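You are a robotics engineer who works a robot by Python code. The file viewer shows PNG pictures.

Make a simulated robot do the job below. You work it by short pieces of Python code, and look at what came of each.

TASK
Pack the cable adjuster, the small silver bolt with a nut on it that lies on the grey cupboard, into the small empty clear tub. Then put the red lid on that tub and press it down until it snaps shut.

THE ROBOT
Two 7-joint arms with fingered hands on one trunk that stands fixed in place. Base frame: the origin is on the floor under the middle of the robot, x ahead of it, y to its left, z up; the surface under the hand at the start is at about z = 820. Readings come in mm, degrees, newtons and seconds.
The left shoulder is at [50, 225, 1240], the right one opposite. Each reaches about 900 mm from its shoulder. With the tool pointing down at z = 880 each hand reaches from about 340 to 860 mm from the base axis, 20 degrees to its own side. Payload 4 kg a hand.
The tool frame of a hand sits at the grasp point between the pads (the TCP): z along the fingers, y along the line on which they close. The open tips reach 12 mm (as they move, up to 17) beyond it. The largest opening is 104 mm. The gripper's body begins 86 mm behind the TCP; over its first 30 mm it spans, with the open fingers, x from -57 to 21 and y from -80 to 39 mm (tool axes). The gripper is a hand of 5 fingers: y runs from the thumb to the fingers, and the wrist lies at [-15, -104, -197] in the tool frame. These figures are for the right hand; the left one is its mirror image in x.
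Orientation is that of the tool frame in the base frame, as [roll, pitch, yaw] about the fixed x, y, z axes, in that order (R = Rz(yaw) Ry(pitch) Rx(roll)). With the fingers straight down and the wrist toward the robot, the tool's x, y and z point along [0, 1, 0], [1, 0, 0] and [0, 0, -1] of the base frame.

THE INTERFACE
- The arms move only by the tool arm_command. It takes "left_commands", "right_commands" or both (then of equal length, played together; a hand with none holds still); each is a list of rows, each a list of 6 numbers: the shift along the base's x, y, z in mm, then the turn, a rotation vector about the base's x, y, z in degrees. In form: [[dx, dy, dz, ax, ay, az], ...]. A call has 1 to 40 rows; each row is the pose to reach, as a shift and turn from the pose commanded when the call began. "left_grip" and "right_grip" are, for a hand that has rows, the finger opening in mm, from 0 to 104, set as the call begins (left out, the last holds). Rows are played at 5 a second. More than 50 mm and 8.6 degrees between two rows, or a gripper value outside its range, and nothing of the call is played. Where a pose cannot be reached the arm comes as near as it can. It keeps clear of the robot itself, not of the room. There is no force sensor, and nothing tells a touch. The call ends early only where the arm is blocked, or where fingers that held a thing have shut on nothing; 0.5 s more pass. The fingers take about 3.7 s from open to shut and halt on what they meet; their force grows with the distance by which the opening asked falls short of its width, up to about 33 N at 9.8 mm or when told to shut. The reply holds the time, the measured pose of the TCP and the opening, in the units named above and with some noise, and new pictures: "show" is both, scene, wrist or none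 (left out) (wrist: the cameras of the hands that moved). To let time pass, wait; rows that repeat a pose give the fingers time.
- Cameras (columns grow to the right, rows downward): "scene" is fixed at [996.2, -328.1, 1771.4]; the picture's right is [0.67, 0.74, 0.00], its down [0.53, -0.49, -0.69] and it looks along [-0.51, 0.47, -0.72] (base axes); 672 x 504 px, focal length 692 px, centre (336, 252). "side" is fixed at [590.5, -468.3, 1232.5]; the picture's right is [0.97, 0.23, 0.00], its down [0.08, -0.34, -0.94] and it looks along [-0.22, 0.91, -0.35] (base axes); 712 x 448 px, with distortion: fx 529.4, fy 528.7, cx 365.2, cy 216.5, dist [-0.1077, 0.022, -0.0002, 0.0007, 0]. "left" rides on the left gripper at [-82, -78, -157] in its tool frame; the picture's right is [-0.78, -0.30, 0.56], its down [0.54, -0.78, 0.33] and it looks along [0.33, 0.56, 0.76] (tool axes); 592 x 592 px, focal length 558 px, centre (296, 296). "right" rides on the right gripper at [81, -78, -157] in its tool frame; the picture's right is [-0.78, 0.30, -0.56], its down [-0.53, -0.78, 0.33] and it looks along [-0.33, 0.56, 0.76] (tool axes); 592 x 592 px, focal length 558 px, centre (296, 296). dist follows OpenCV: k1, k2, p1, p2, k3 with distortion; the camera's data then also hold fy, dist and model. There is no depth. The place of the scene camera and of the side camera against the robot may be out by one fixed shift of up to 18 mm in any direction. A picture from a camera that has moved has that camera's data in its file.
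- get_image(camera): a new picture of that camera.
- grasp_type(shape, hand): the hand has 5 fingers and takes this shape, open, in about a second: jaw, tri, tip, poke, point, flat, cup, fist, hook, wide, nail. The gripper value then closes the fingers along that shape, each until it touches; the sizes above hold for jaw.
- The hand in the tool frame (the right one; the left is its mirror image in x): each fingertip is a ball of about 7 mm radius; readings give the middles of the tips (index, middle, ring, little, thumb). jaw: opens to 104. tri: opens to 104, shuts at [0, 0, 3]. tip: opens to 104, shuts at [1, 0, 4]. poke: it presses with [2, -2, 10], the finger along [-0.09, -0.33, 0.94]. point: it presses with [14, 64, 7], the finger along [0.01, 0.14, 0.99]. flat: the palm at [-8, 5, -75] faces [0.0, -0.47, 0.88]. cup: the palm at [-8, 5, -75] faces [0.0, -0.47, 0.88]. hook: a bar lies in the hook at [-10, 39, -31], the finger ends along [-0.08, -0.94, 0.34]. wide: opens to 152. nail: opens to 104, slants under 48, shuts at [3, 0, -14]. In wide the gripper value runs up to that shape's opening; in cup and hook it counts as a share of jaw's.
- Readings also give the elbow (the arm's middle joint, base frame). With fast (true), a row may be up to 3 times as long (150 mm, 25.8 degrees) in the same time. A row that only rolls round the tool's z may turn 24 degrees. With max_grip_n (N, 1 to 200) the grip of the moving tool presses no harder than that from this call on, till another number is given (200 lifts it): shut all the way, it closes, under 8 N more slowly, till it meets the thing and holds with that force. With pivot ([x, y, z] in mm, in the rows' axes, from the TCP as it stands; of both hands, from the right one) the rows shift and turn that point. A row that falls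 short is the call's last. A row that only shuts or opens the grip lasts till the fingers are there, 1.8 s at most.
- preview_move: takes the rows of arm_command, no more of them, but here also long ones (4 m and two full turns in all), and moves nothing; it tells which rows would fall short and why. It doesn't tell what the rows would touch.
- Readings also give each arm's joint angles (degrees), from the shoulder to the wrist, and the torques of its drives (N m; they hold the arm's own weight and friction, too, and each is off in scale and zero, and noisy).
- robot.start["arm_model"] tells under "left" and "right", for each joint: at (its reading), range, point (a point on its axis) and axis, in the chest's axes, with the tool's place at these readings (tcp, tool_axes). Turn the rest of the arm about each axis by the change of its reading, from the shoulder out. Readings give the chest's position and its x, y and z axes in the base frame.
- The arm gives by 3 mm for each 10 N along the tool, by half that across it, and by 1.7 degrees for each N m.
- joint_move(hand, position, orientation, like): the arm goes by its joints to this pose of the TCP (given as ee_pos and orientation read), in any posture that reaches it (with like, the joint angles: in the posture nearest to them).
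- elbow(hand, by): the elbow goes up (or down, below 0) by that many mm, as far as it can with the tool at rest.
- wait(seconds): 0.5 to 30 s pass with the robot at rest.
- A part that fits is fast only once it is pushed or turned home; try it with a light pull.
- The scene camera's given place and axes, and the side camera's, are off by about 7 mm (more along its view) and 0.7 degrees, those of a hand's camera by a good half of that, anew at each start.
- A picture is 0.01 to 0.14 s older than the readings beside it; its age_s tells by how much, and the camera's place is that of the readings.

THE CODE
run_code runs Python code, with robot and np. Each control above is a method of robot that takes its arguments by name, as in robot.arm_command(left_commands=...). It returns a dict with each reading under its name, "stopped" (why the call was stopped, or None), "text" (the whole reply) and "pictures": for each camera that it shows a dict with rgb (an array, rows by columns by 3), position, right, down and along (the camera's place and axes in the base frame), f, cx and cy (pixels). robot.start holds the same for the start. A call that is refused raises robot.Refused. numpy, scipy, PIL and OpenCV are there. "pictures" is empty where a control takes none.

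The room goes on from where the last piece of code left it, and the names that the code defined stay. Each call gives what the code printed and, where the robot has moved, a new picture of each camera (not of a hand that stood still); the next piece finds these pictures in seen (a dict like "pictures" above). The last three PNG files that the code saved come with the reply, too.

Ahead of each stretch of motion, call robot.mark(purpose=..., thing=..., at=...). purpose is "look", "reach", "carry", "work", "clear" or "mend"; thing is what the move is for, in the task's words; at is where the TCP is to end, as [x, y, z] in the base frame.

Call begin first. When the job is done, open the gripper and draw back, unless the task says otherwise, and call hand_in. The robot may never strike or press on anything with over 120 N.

Request:
begin()

```text
The code runs in /workdir/runs/start0.
t: 0.0
left_ee_pos: [409.7, 341.3, 1180.0]
left_orientation: [179.9, 0.1, 110.7]
left_gripper_width: 103.9
left_shape: jaw
left_fingertips: [[-5.0, 57.7, 3.5], [10.9, 59.0, 3.9], [28.0, 60.1, 0.2], [42.7, 56.3, -19.0], [0.1, -59.5, 1.8]]
left_joint angles: [-5.4, 108.0, 27.1, 133.5, 82.5, -79.9, 72.4]
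left_joint torques: [6.52, 10.72, 5.12, -2.8, -0.7, 0.21, 0.03]
left_elbow: [78.7, 556.0, 1352.1]
right_ee_pos: [583.2, -0.1, 1115.2]
right_orientation: [180.0, 0.1, 110.6]
right_gripper_width: 104.0
right_shape: jaw
right_fingertips: [[6.3, 57.7, 3.3], [-11.4, 59.5, 4.4], [-28.7, 59.0, 0.0], [-43.5, 56.3, -19.0], [-0.3, -59.5, 1.7]]
right_joint angles: [77.0, 20.1, -60.8, 97.3, 52.0, -90.2, 44.6]
right_joint torques: [24.29, -1.29, 2.94, 0.26, -0.97, 0.98, 0.27]
right_elbow: [380.6, -328.8, 1172.6]
chest position: [0.4, 0.1, 1240.7]
chest axes: [[1.0, 0.0, 0.0], [0.0, 1.0, 0.0], [0.0, 0.0, 1.0]]
at 0 s; pictures: scene, right, left, side
```

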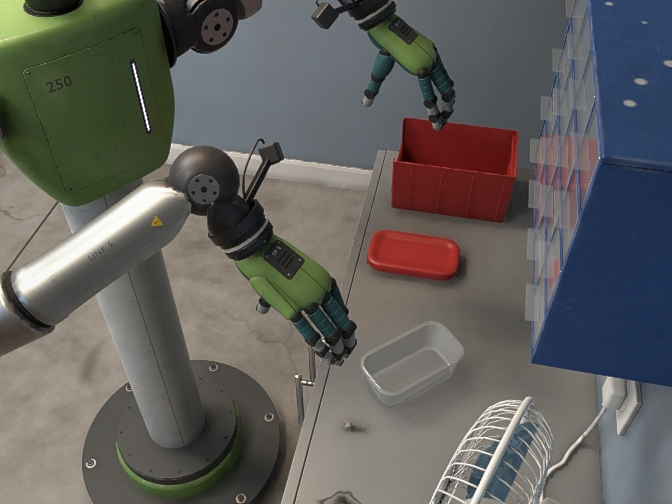

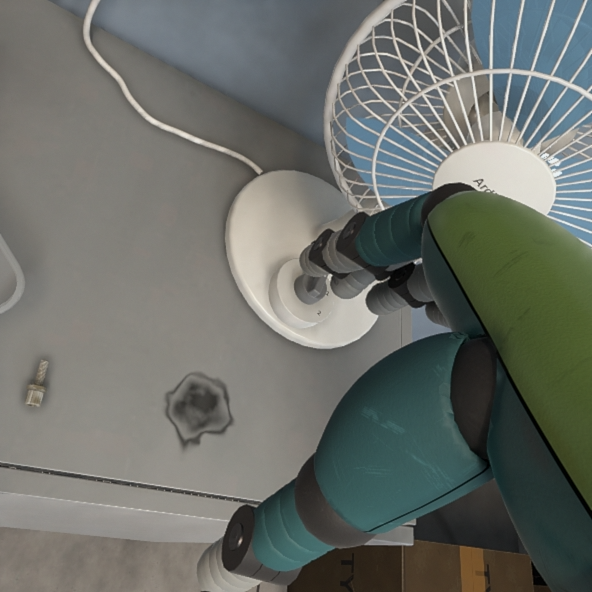

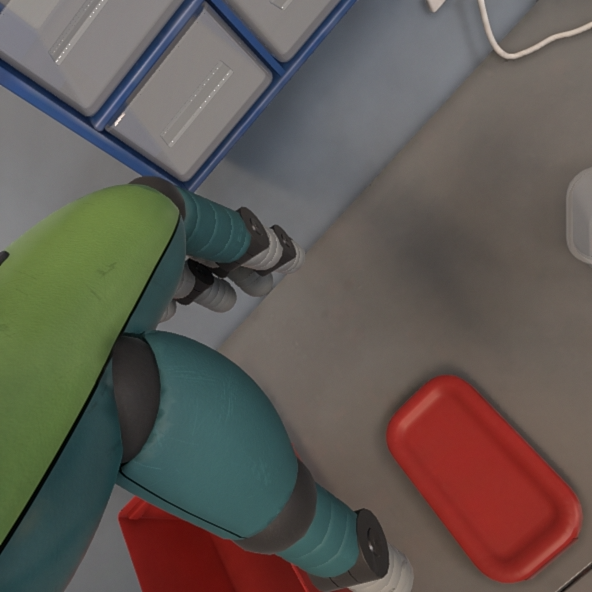

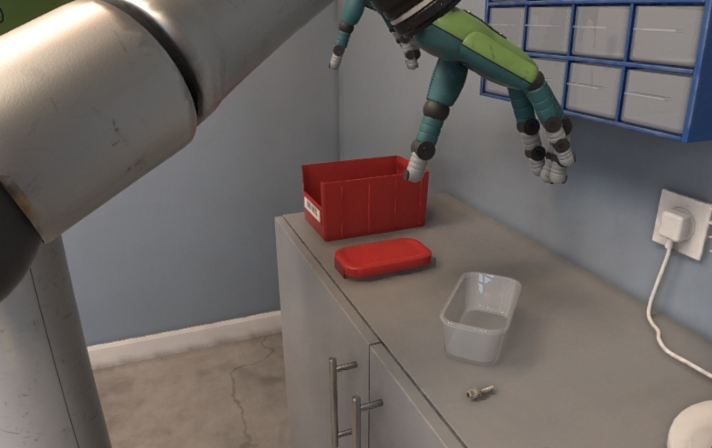

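```python
from PIL import Image
import cv2, json
P=robot.start["pictures"]
for k,v in P.items():
    print(k,{a:(b if a!='rgb' else b.shape) for a,b in v.items()})
print({k:v for k,v in robot.start.items() if k not in('pictures','text')})
def crop(pic,x0,y0,x1,y1,s,name,grid=None):
    im=Image.fromarray(pic['rgb']).crop((x0,y0,x1,y1)).resize((int((x1-x0)*s),int((y1-y0)*s)),Image.BICUBIC)
    im.save(name)
crop(P['scene'],330,210,490,450,5,'a.png')
crop(P['side'],320,220,540,420,5,'b.png')
crop(P['left'],372,360,592,592,4,'c.png')
```

```text
scene {'position': array([ 996.2, -328.1, 1771.4]), 'right': array([0.6735, 0.7392, 0.    ]), 'down': array([ 0.5339, -0.4864, -0.6916]), 'along': array([-0.5113,  0.4658, -0.7222]), 'f': 692.4, 'cx': 336.0, 'cy': 252.0, 'age_s': 0.101, 'rgb': (504, 672, 3)}
right {'position': array([ 481.6,   48.4, 1273.5]), 'right': array([ 0.5509, -0.6217,  0.5568]), 'down': array([-0.5382, -0.7746, -0.3322]), 'along': array([ 0.6378, -0.1167, -0.7613]), 'f': 557.5, 'cx': 296.0, 'cy': 296.0, 'age_s': 0.117, 'rgb': (592, 592, 3)}
left {'position': array([ 365.6,  234.9, 1336.6]), 'right': array([-0.0024, -0.8315, -0.5555]), 'down': array([-0.915 ,  0.226 , -0.3343]), 'along': array([ 0.4034,  0.5076, -0.7613]), 'f': 557.5, 'cx': 296.0, 'cy': 296.0, 'age_s': 0.115, 'rgb': (592, 592, 3)}
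side {'position': array([ 590.5, -468.3, 1232.5]), 'right': array([0.9725, 0.2328, 0.    ]), 'down': array([ 0.0806, -0.3369, -0.9381]), 'along': array([-0.2184,  0.9123, -0.3464]), 'f': 529.4, 'cx': 365.2, 'cy': 216.5, 'fy': 528.7, 'dist': array([-0.1077,  0.022 , -0.0002,  0.0007,  0.    ]), 'model': 'radial', 'age_s': 0.129, 'rgb': (448, 712, 3)}
{'stopped': None, 't': 0.0, 'left_ee_pos': [409.7, 341.3, 1180.0], 'left_orientation': [179.9, 0.1, 110.7], 'left_gripper_width': 103.9, 'left_shape': 'jaw', 'left_fingertips': [[-5.0, 57.7, 3.5], [10.9, 59.0, 3.9], [28.0, 60.1, 0.2], [42.7, 56.3, -19.0], [0.1, -59.5, 1.8]], 'left_joint angles': [-5.4, 108.0, 27.1, 133.5, 82.5, -79.9, 72.4], 'left_joint torques': [6.52, 10.72, 5.12, -2.8, -0.7, 0.21, 0.03], 'left_elbow': [78.7, 556.0, 1352.1], 'right_ee_pos': [583.2, -0.1, 1115.2], 'right_orientation': [180.0, 0.1, 110.6], 'right_gripper_width': 104.0, 'right_shape': 'jaw', 'right_fingertips': [[6.3, 57.7, 3.3], [-11.4, 59.5, 4.4], [-28.7, 59.0, 0.0], [-43.5, 56.3, -19.0], [-0.3, -59.5, 1.7]], 'right_joint angles': [77.0, 20.1, -60.8, 97.3, 52.0, -90.2, 44.6], 'right_joint torques': [24.29, -1.29, 2.94, 0.26, -0.97, 0.98, 0.27], 'right_elbow': [380.6, -328.8, 1172.6], 'chest position': [0.4, 0.1, 1240.7], 'chest axes': [[1.0, 0.0, 0.0], [0.0, 1.0, 0.0], [0.0, 0.0, 1.0]], 'arm_model': {'left': {'at': [-5.42, 107.98, 27.09, 133.49, 82.5, -79.93, 72.36], 'range': [[-66.0, 170.0], [-23.0, 147.0], [-147.0, 147.0], [2.0, 144.0], [-164.0, 164.0], [-115.0, 115.0], [-172.0, 172.0]], 'point': [[50.0, 155.0, 0.0], [50.0, 225.0, 0.0], [53.1, 324.9, 32.3], [78.8, 555.1, 114.5], [160.9, 487.1, 128.0], [307.3, 317.3, 137.0], [338.3, 328.9, 93.1]], 'axis': [[0.0, -1.0, 0.0], [0.9955, 0.0, -0.0945], [-0.0292, -0.9512, -0.3072], [0.3733, 0.2748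, -0.8861], [-0.6526, 0.7566, -0.0403], [-0.605, -0.5524, -0.5735], [-0.5632, -0.2122, 0.7986]], 'slides': [False, False, False, False, False, False, False], 'tcp': [410.4, 340.1, -60.2], 'tool_axes': [[-0.353, 0.9356, -0.0003], [0.9356, 0.353, 0.0001], [0.0002, -0.0003, -1.0]]}, 'right': {'at': [76.99, 20.06, -60.83, 97.26, 51.98, -90.21, 44.64], 'range': [[-66.0, 170.0], [-23.0, 147.0], [-147.0, 147.0], [2.0, 144.0], [-164.0, 164.0], [-115.0, 115.0], [-172.0, 172.0]], 'point': [[50.0, -155.0, 0.0], [50.0, -225.0, 0.0], [146.1, -261.0, -22.2], [378.4, -328.7, -65.9], [427.4, -242.9, -23.5], [490.8, -50.6, 73.2], [521.8, -38.9, 29.2]], 'axis': [[0.0, -1.0, 0.0], [-0.2251, 0.0, -0.9743], [0.9152, -0.343, -0.2115], [0.0337, -0.4579, 0.8884], [0.2826, 0.857, 0.431], [0.7759, -0.4684, 0.4225], [0.5629, 0.2119, -0.7989]], 'slides': [False, False, False, False, False, False, False], 'tcp': [583.2, 0.2, -124.1], 'tool_axes': [[-0.3521, 0.936, 0.0002], [0.936, 0.3521, -0.0004], [-0.0004, 0.0, -1.0]]}}}
at 0 s; pictures: a.png, b.png, c.png
```

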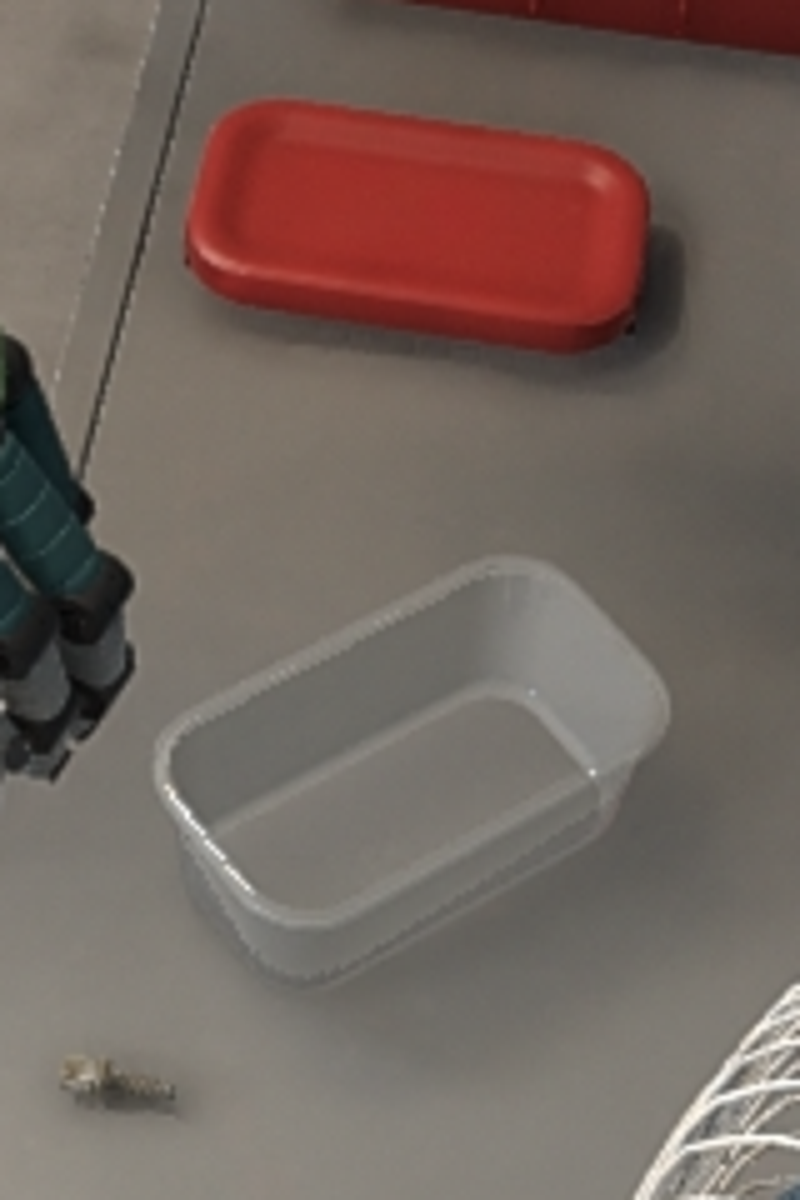

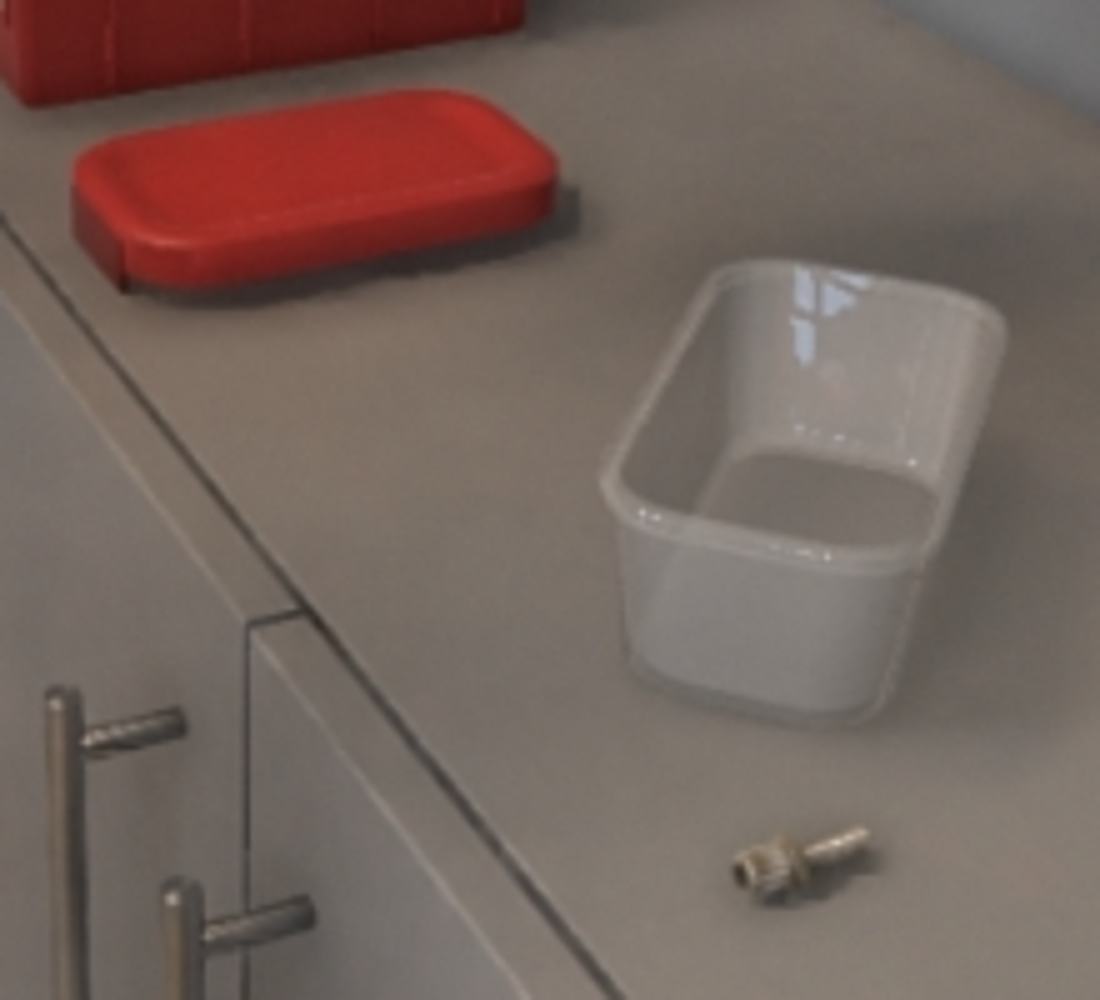

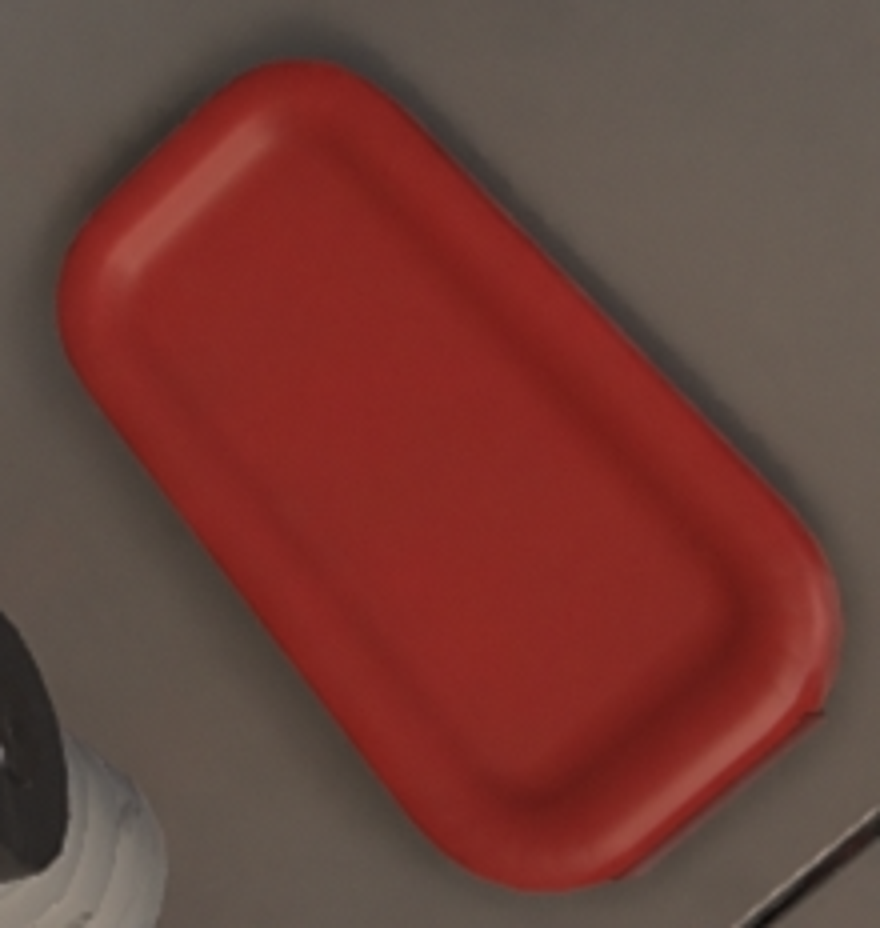

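```python
from scipy.spatial.transform import Rotation as Rot
from scipy.optimize import least_squares
def ray(p,u,v):
    if 'dist' in p and p.get('dist') is not None:
        K=np.array([[p['f'],0,p['cx']],[0,p['fy'],p['cy']],[0,0,1.]])
        x,y=cv2.undistortPoints(np.array([[[u,v]]],float),K,np.array(p['dist']))[0,0]
    else:
        x=(u-p['cx'])/p['f'];y=(v-p['cy'])/p['f']
    d=np.array(p['along'])+x*np.array(p['right'])+y*np.array(p['down'])
    return np.array(p['position'],float),d/np.linalg.norm(d)
def onz(p,u,v,z):
    o,d=ray(p,u,v);return o+d*(z-o[2])/d[2]
def proj(p,X):
    X=np.atleast_2d(X)-p['position']
    x=X@p['right']/(X@p['along']);y=X@p['down']/(X@p['along'])
    if 'dist' in p and p.get('dist') is not None:
        k1,k2,p1,p2,k3=p['dist'];r2=x*x+y*y;c=1+k1*r2+k2*r2*r2+k3*r2**3
        x,y=x*c+2*p1*x*y+p2*(r2+2*x*x),y*c+p1*(r2+2*y*y)+2*p2*x*y
    return np.c_[p['cx']+p['f']*x,p['cy']+p.get('fy',p['f'])*y]
def tri(*obs):
    A=np.zeros((3,3));b=np.zeros(3);R=[]
    for p,u,v in obs:
        o,d=ray(p,u,v);M=np.eye(3)-np.outer(d,d);A+=M;b+=M@o;R.append((M,o))
    X=np.linalg.solve(A,b)
    return X.round(1),[round(float(np.linalg.norm(M@(X-o))),1) for M,o in R]
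S,D,L,R_=P['scene'],P['side'],P['left'],P['right']
crop(R_,0,330,100,430,8,'a.png')
# bolt tip, head
print('tip',tri((S,330+172/5,210+1090/5),(D,320+865/5,220+838/5),(R_,44.5,361)))
print('head',tri((S,330+65/5,210+1075/5),(D,320+738/5,220+872/5),(R_,33,406)))
for z in (820,825):
  print(onz(S,330+172/5,210+1090/5,z),onz(D,320+865/5,220+838/5,z),onz(R_,44.5,361,z))
  print(onz(S,330+65/5,210+1075/5,z),onz(D,320+738/5,220+872/5,z),onz(R_,33,406,z))
print('lid',tri((S,330+420/5,210+210/5),(D,320+318/5,220+172/5),(L,372+440/4,360+460/4)))
print('tub',tri((S,330+415/5,210+738/5),(D,320+810/5,220+405/5)))
```

```text
tip (array([622.8,  76.4, 813.3]), [6.6, 3.7, 4.5])
head (array([594.8,  55.2, 813.4]), [7.0, 5.6, 3.5])
[627.54270757  66.5336957  820.        ] [620.04378649  72.0435244  820.        ] [622.4656923   80.08664888 820.        ]
[601.72177782  45.80906547 820.        ] [590.64931664  52.7374127  820.        ] [594.70137361  58.28586527 820.        ]
[629.48015392  64.45973261 825.        ] [619.68567998  65.49390592 825.        ] [620.91259756  79.73729222 825.        ]
[603.79492382  43.84401888 825.        ] [590.64750674  46.4218077  825.        ] [593.45439043  58.17687006 825.        ]
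lid (array([422.6, 383.6, 834.5]), [8.1, 4.9, 6.6])
tub (array([602.8, 192.7, 867.3]), [5.5, 5.5])
at 0 s; pictures: a.png
```

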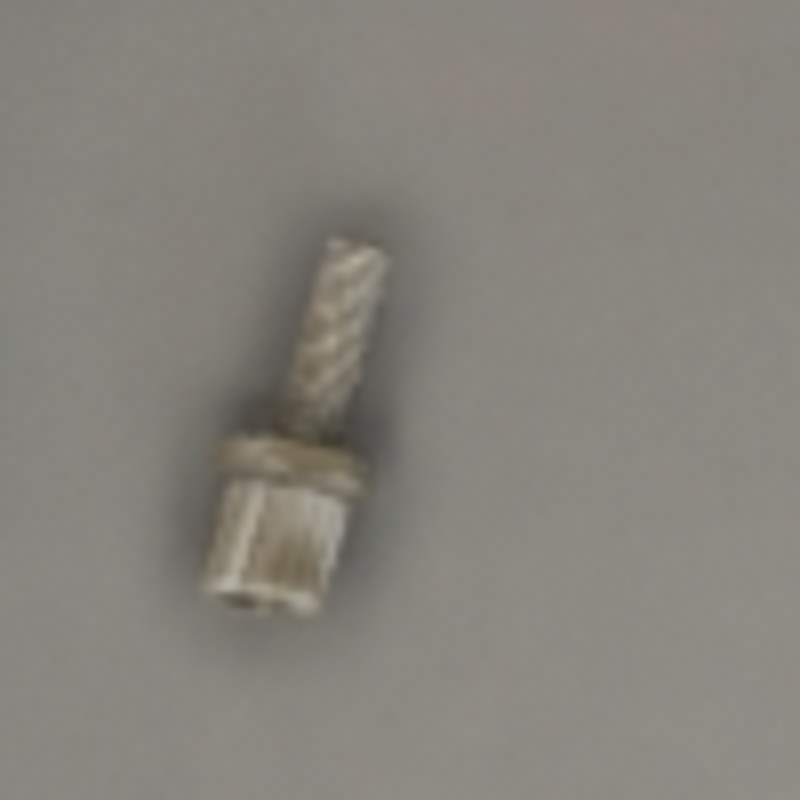

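```python
from PIL import ImageDraw
def avg(cam,n=6):
    rs=[robot.get_image(camera=cam) for _ in range(n)]
    ps=[r['pictures'][cam] for r in rs]
    p=dict(ps[-1]);p['rgb']=np.mean([q['rgb'].astype(float) for q in ps],0).round().astype(np.uint8)
    for k in('position','right','down','along'):p[k]=np.mean([q[k] for q in ps],0)
    return p,rs
def view(pic,x0,y0,x1,y1,s,name,pts=(),lines=(),gain=1,off=0,grid=10):
    a=np.clip((pic['rgb'].astype(float)-off)*gain,0,255).astype(np.uint8)
    im=Image.fromarray(a).crop((x0,y0,x1,y1)).resize((int((x1-x0)*s),int((y1-y0)*s)),Image.BICUBIC)
    d=ImageDraw.Draw(im)
    f=lambda q:((q[0]-x0)*s,(q[1]-y0)*s)
    if grid:
        for x in range((x0//grid+1)*grid,x1,grid):
            d.line([((x-x0)*s,0),((x-x0)*s,6)],fill='yellow');d.text(((x-x0)*s-8,7),str(x),fill='yellow')
        for y in range((y0//grid+1)*grid,y1,grid):
            d.line([(0,(y-y0)*s),(6,(y-y0)*s)],fill='yellow');d.text((8,(y-y0)*s-5),str(y),fill='yellow')
    for q in pts:
        u,v=f(q);d.ellipse([u-2.5,v-2.5,u+2.5,v+2.5],fill='magenta')
    for i,l in enumerate(lines):
        d.line([f(q) for q in l],fill=['cyan','lime','yellow','magenta'][i%4])
    im.save(name)
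def TR(r,h): return np.array(r[h+'_ee_pos']),Rot.from_euler('xyz',r[h+'_orientation'],degrees=True).as_matrix()
def tips(r,h):
    t,R=TR(r,h);return np.array(r[h+'_fingertips'])@R.T+t
S0,rs=avg('scene');D0,_=avg('side');L0,rl=avg('left');R0,rr=avg('right')
print(rs[-1]['text'])
print([r['pictures']['right']['position'] for r in rr],[r['pictures']['right']['along'] for r in rr])
T=np.r_[tips(robot.start,'left'),tips(robot.start,'right')]
print(T)
view(S0,240,280,380,380,7,'a.png',proj(S0,T))
view(S0,345,60,475,145,7,'b.png',proj(S0,T))
view(D0,315,30,595,200,4,'c.png',proj(D0,T),grid=20)
```

```text
taken
[array([ 481.6,   48.4, 1273.5]), array([ 481.6,   48.4, 1273.5]), array([ 481.6,   48.4, 1273.5]), array([ 481.6,   48.4, 1273.5]), array([ 481.6,   48.4, 1273.5]), array([ 481.6,   48.4, 1273.5])] [array([ 0.6378, -0.1167, -0.7613]), array([ 0.6378, -0.1167, -0.7613]), array([ 0.6378, -0.1167, -0.7613]), array([ 0.6378, -0.1167, -0.7613]), array([ 0.6378, -0.1167, -0.7613]), array([ 0.6378, -0.1167, -0.7613])]
[[ 465.45022132  357.01486377 1176.6094426 ]
 [ 461.04695369  372.34751522 1176.18396202]
 [ 456.02320528  388.73616684 1179.85602549]
 [ 447.22926313  401.16346187 1199.02367844]
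 [ 354.00993083  320.35982524 1178.09598407]
 [ 634.99606266   26.09303789 1111.88900946]
 [ 642.90923301   10.15632721 1110.81990344]
 [ 648.52535254   -6.2062105  1115.25009092]
 [ 651.19357275  -20.97880209 1134.27589285]
 [ 527.61105389  -21.31817286 1113.50052619]]
at 0 s; pictures: a.png, b.png, c.png
```

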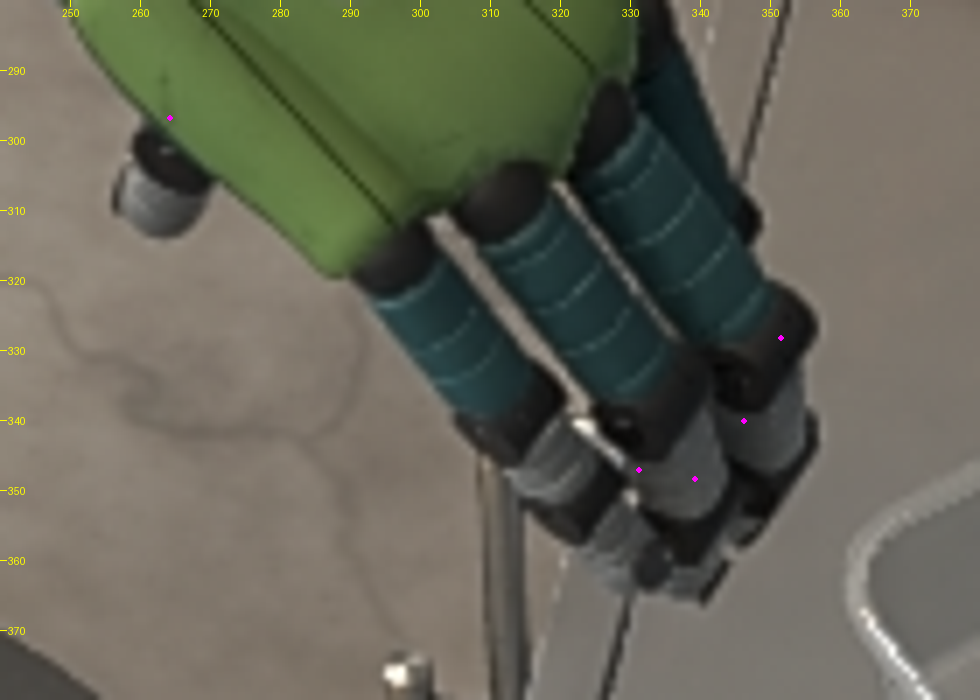

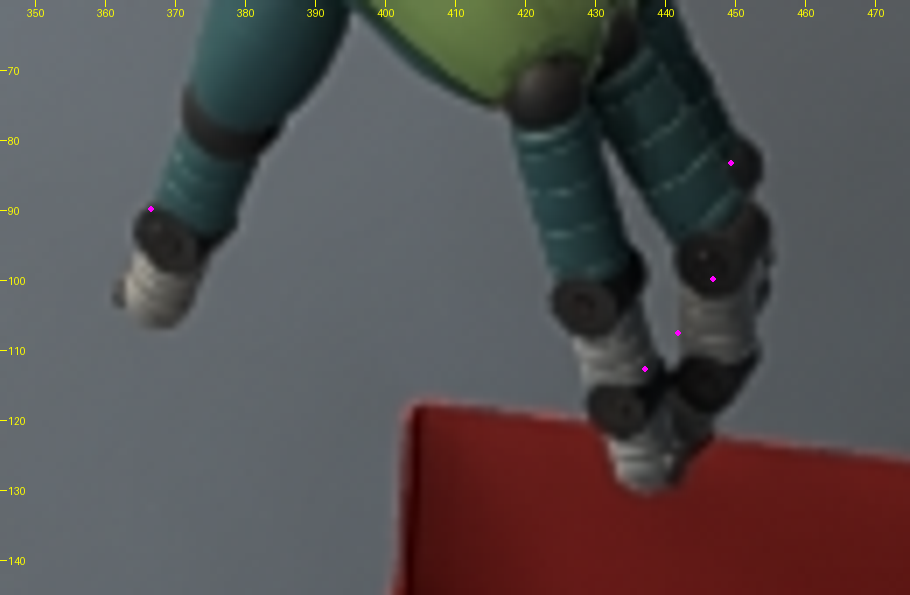

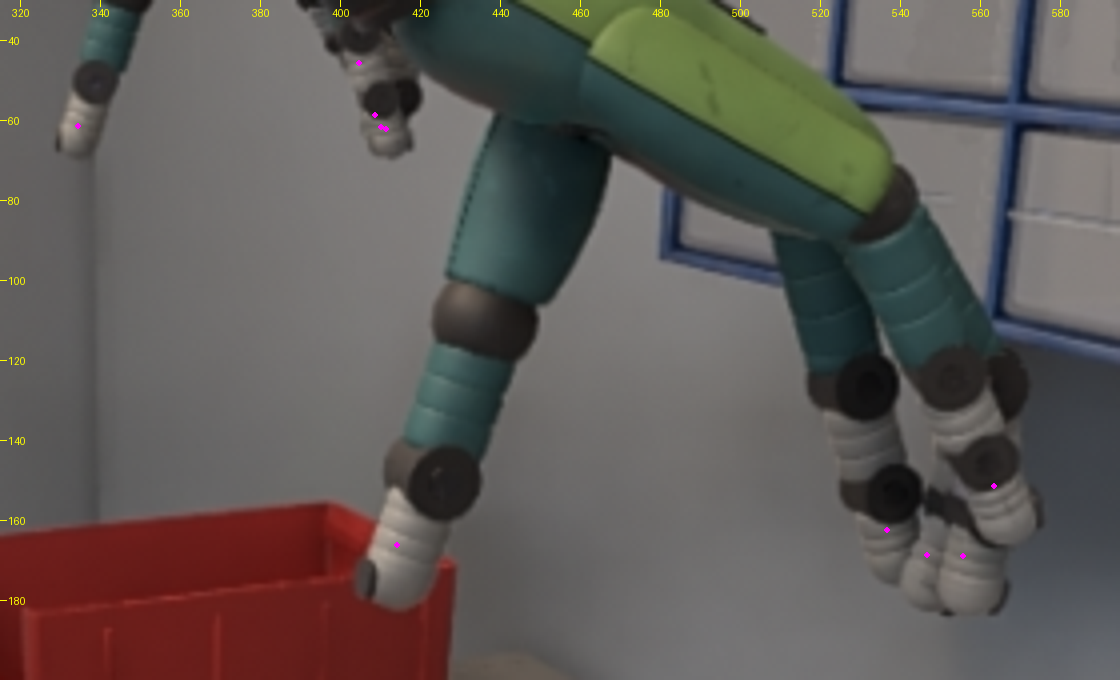

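```python
print(proj(S0,T),proj(D0,T))
view(R0,180,200,460,592,3,'a.png',proj(R0,T[5:]),grid=20)
view(L0,150,200,430,592,3,'b.png',proj(L0,T[:5]),grid=20)
print(proj(R0,T[5:]),proj(L0,T[:5]))
view(D0,260,140,560,448,4,'c.png',grid=20,gain=1.4)
```

```text
[[437.1234344  112.67918396]
 [441.79759183 107.59419669]
 [446.8554121   99.83888319]
 [449.42284696  83.24274631]
 [366.6195238   89.86909282]
 [351.54917144 328.27743532]
 [346.27450578 340.07773659]
 [339.26949031 348.40049162]
 [331.25914838 347.07954142]
 [264.29018076 296.89251065]] [[411.47069867  62.16777982]
 [410.15493568  61.73773433]
 [408.66517963  58.63140228]
 [404.71999003  45.81787013]
 [334.44621687  61.56911572]
 [536.72256816 162.60386405]
 [546.81997374 168.66096752]
 [555.6536614  168.93707252]
 [563.42268777 151.38973241]
 [414.19959075 166.28585926]]
[[316.92836999 267.08238189]
 [349.19785145 288.40230659]
 [386.30919727 308.0176291 ]
 [444.0998329  317.86259706]
 [224.61422089 584.3663416 ]] [[263.89496784 270.4218834 ]
 [234.5250494  289.60282273]
 [198.12951969 306.55741809]
 [140.2938293  318.28512151]
 [355.52668344 586.01447243]]
at 0 s; pictures: a.png, b.png, c.png
```

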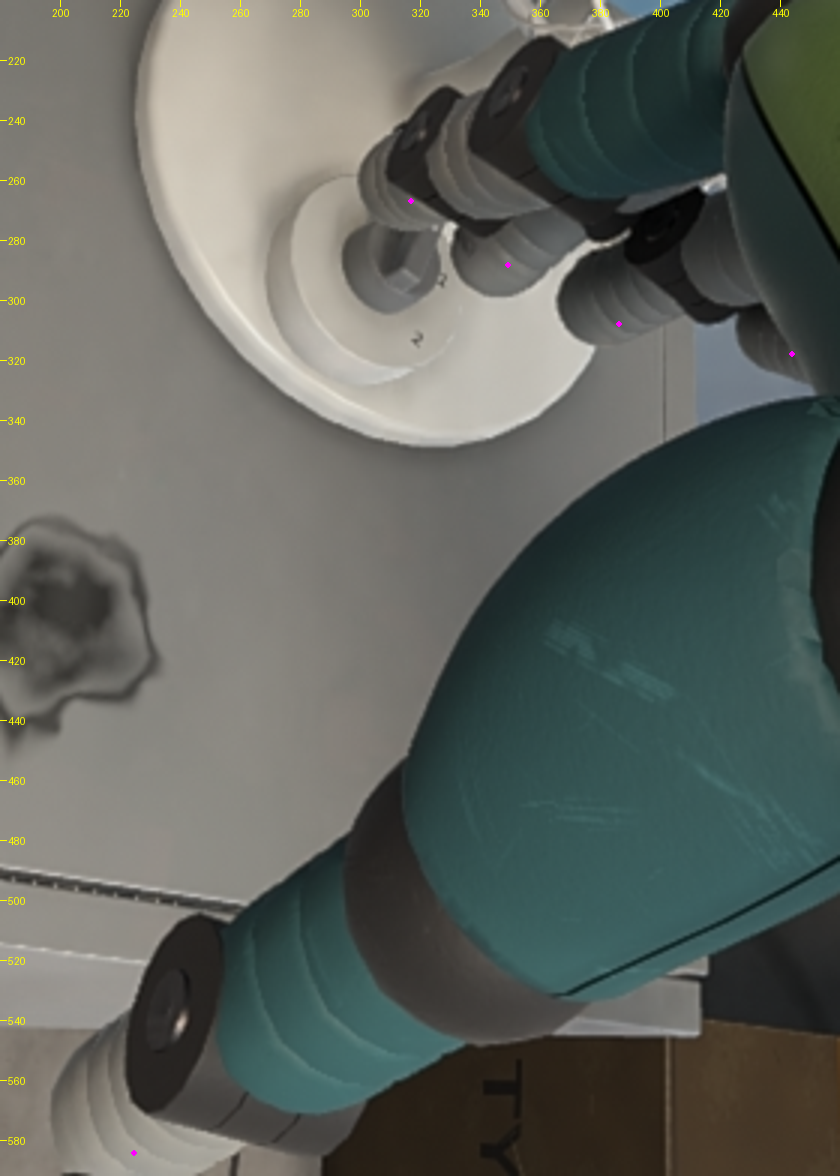

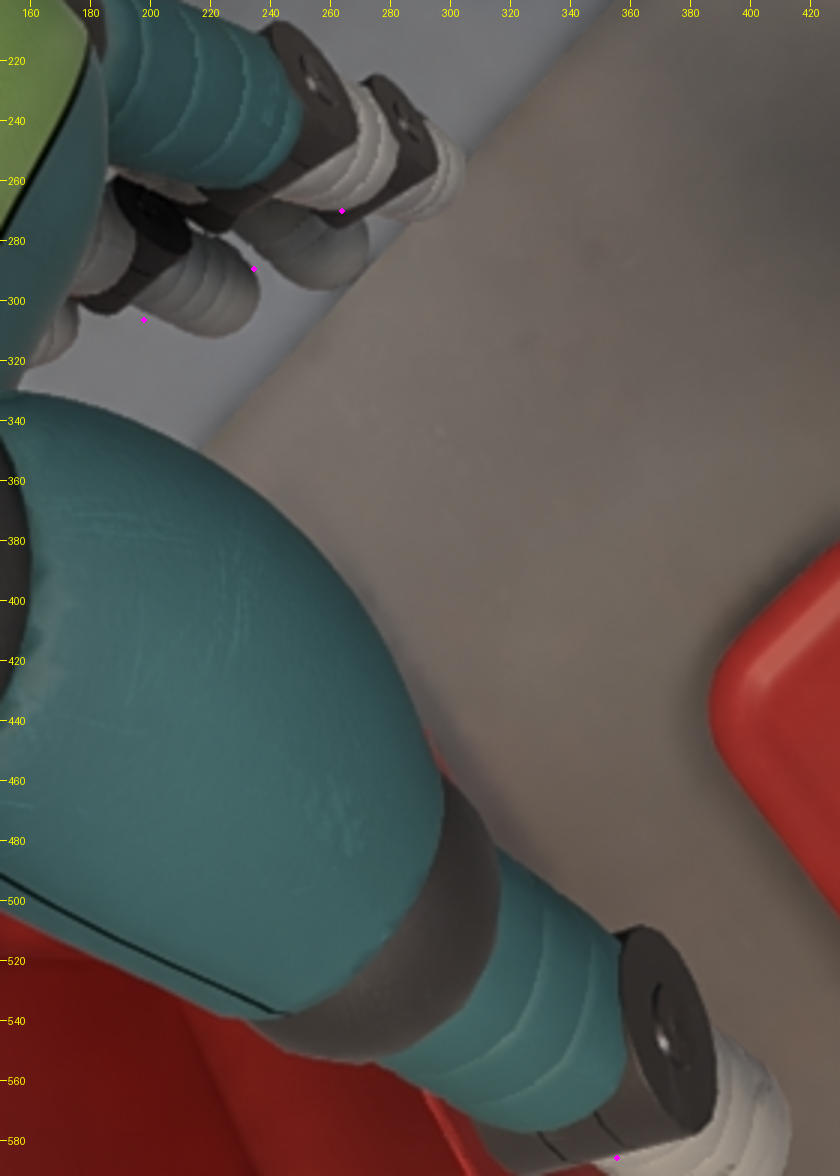

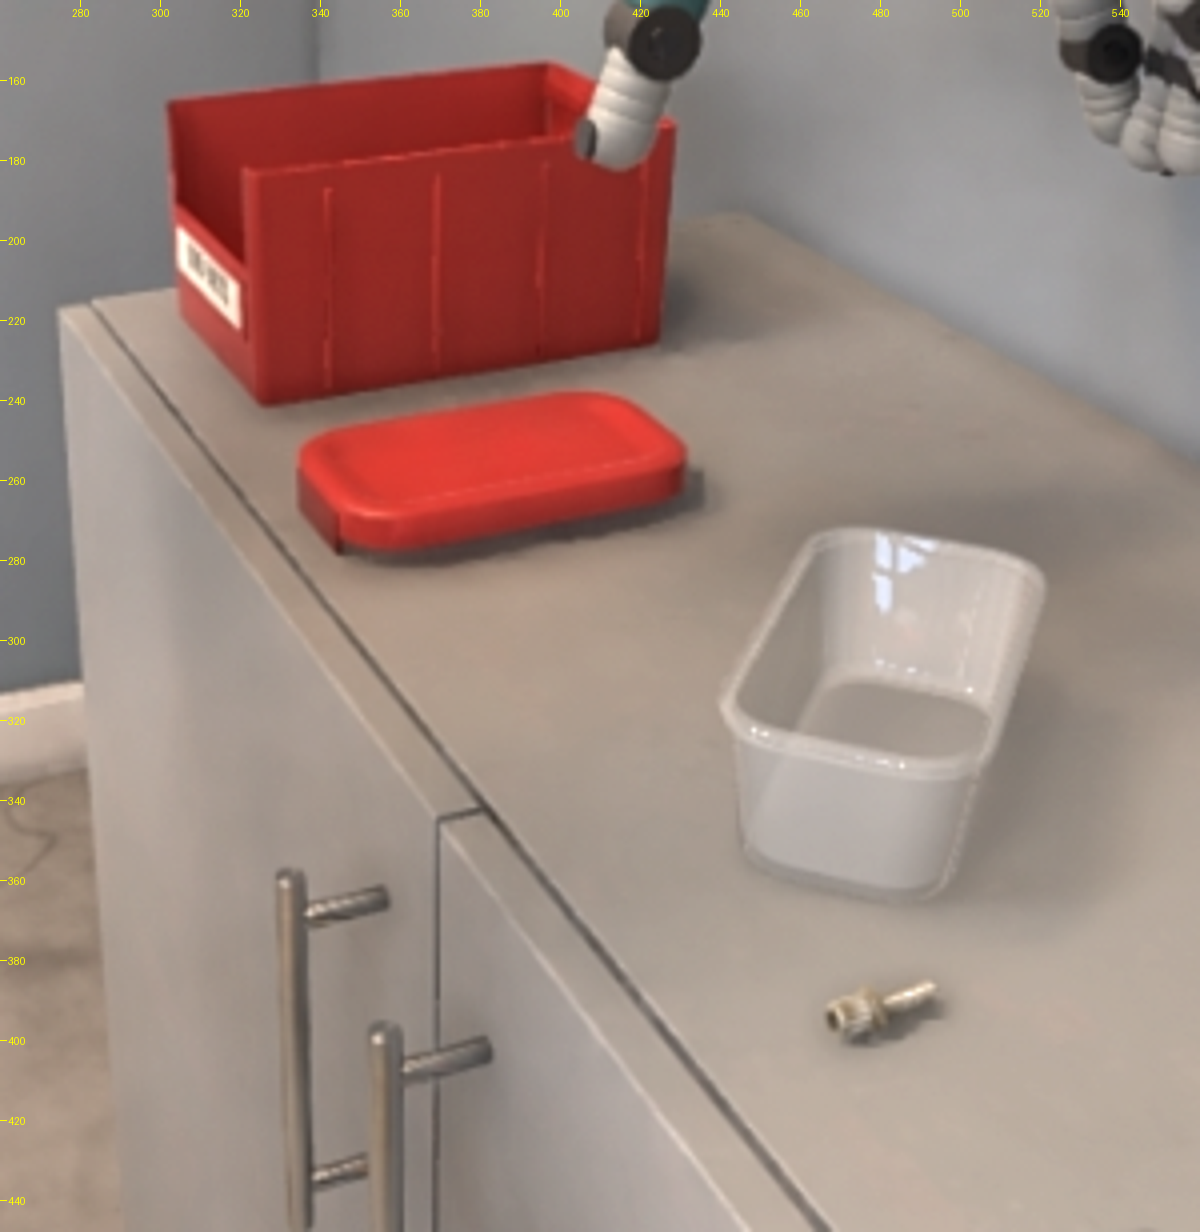

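```python
view(S0,280,100,560,450,3.5,'a.png',grid=20,gain=1.4)
view(S0,350,310,475,415,9,'b.png',grid=10,gain=2.5,off=70)
view(D0,430,262,532,375,9,'c.png',grid=10,gain=2.5,off=70)
```

```text
at 0 s; pictures: a.png, b.png, c.png
```

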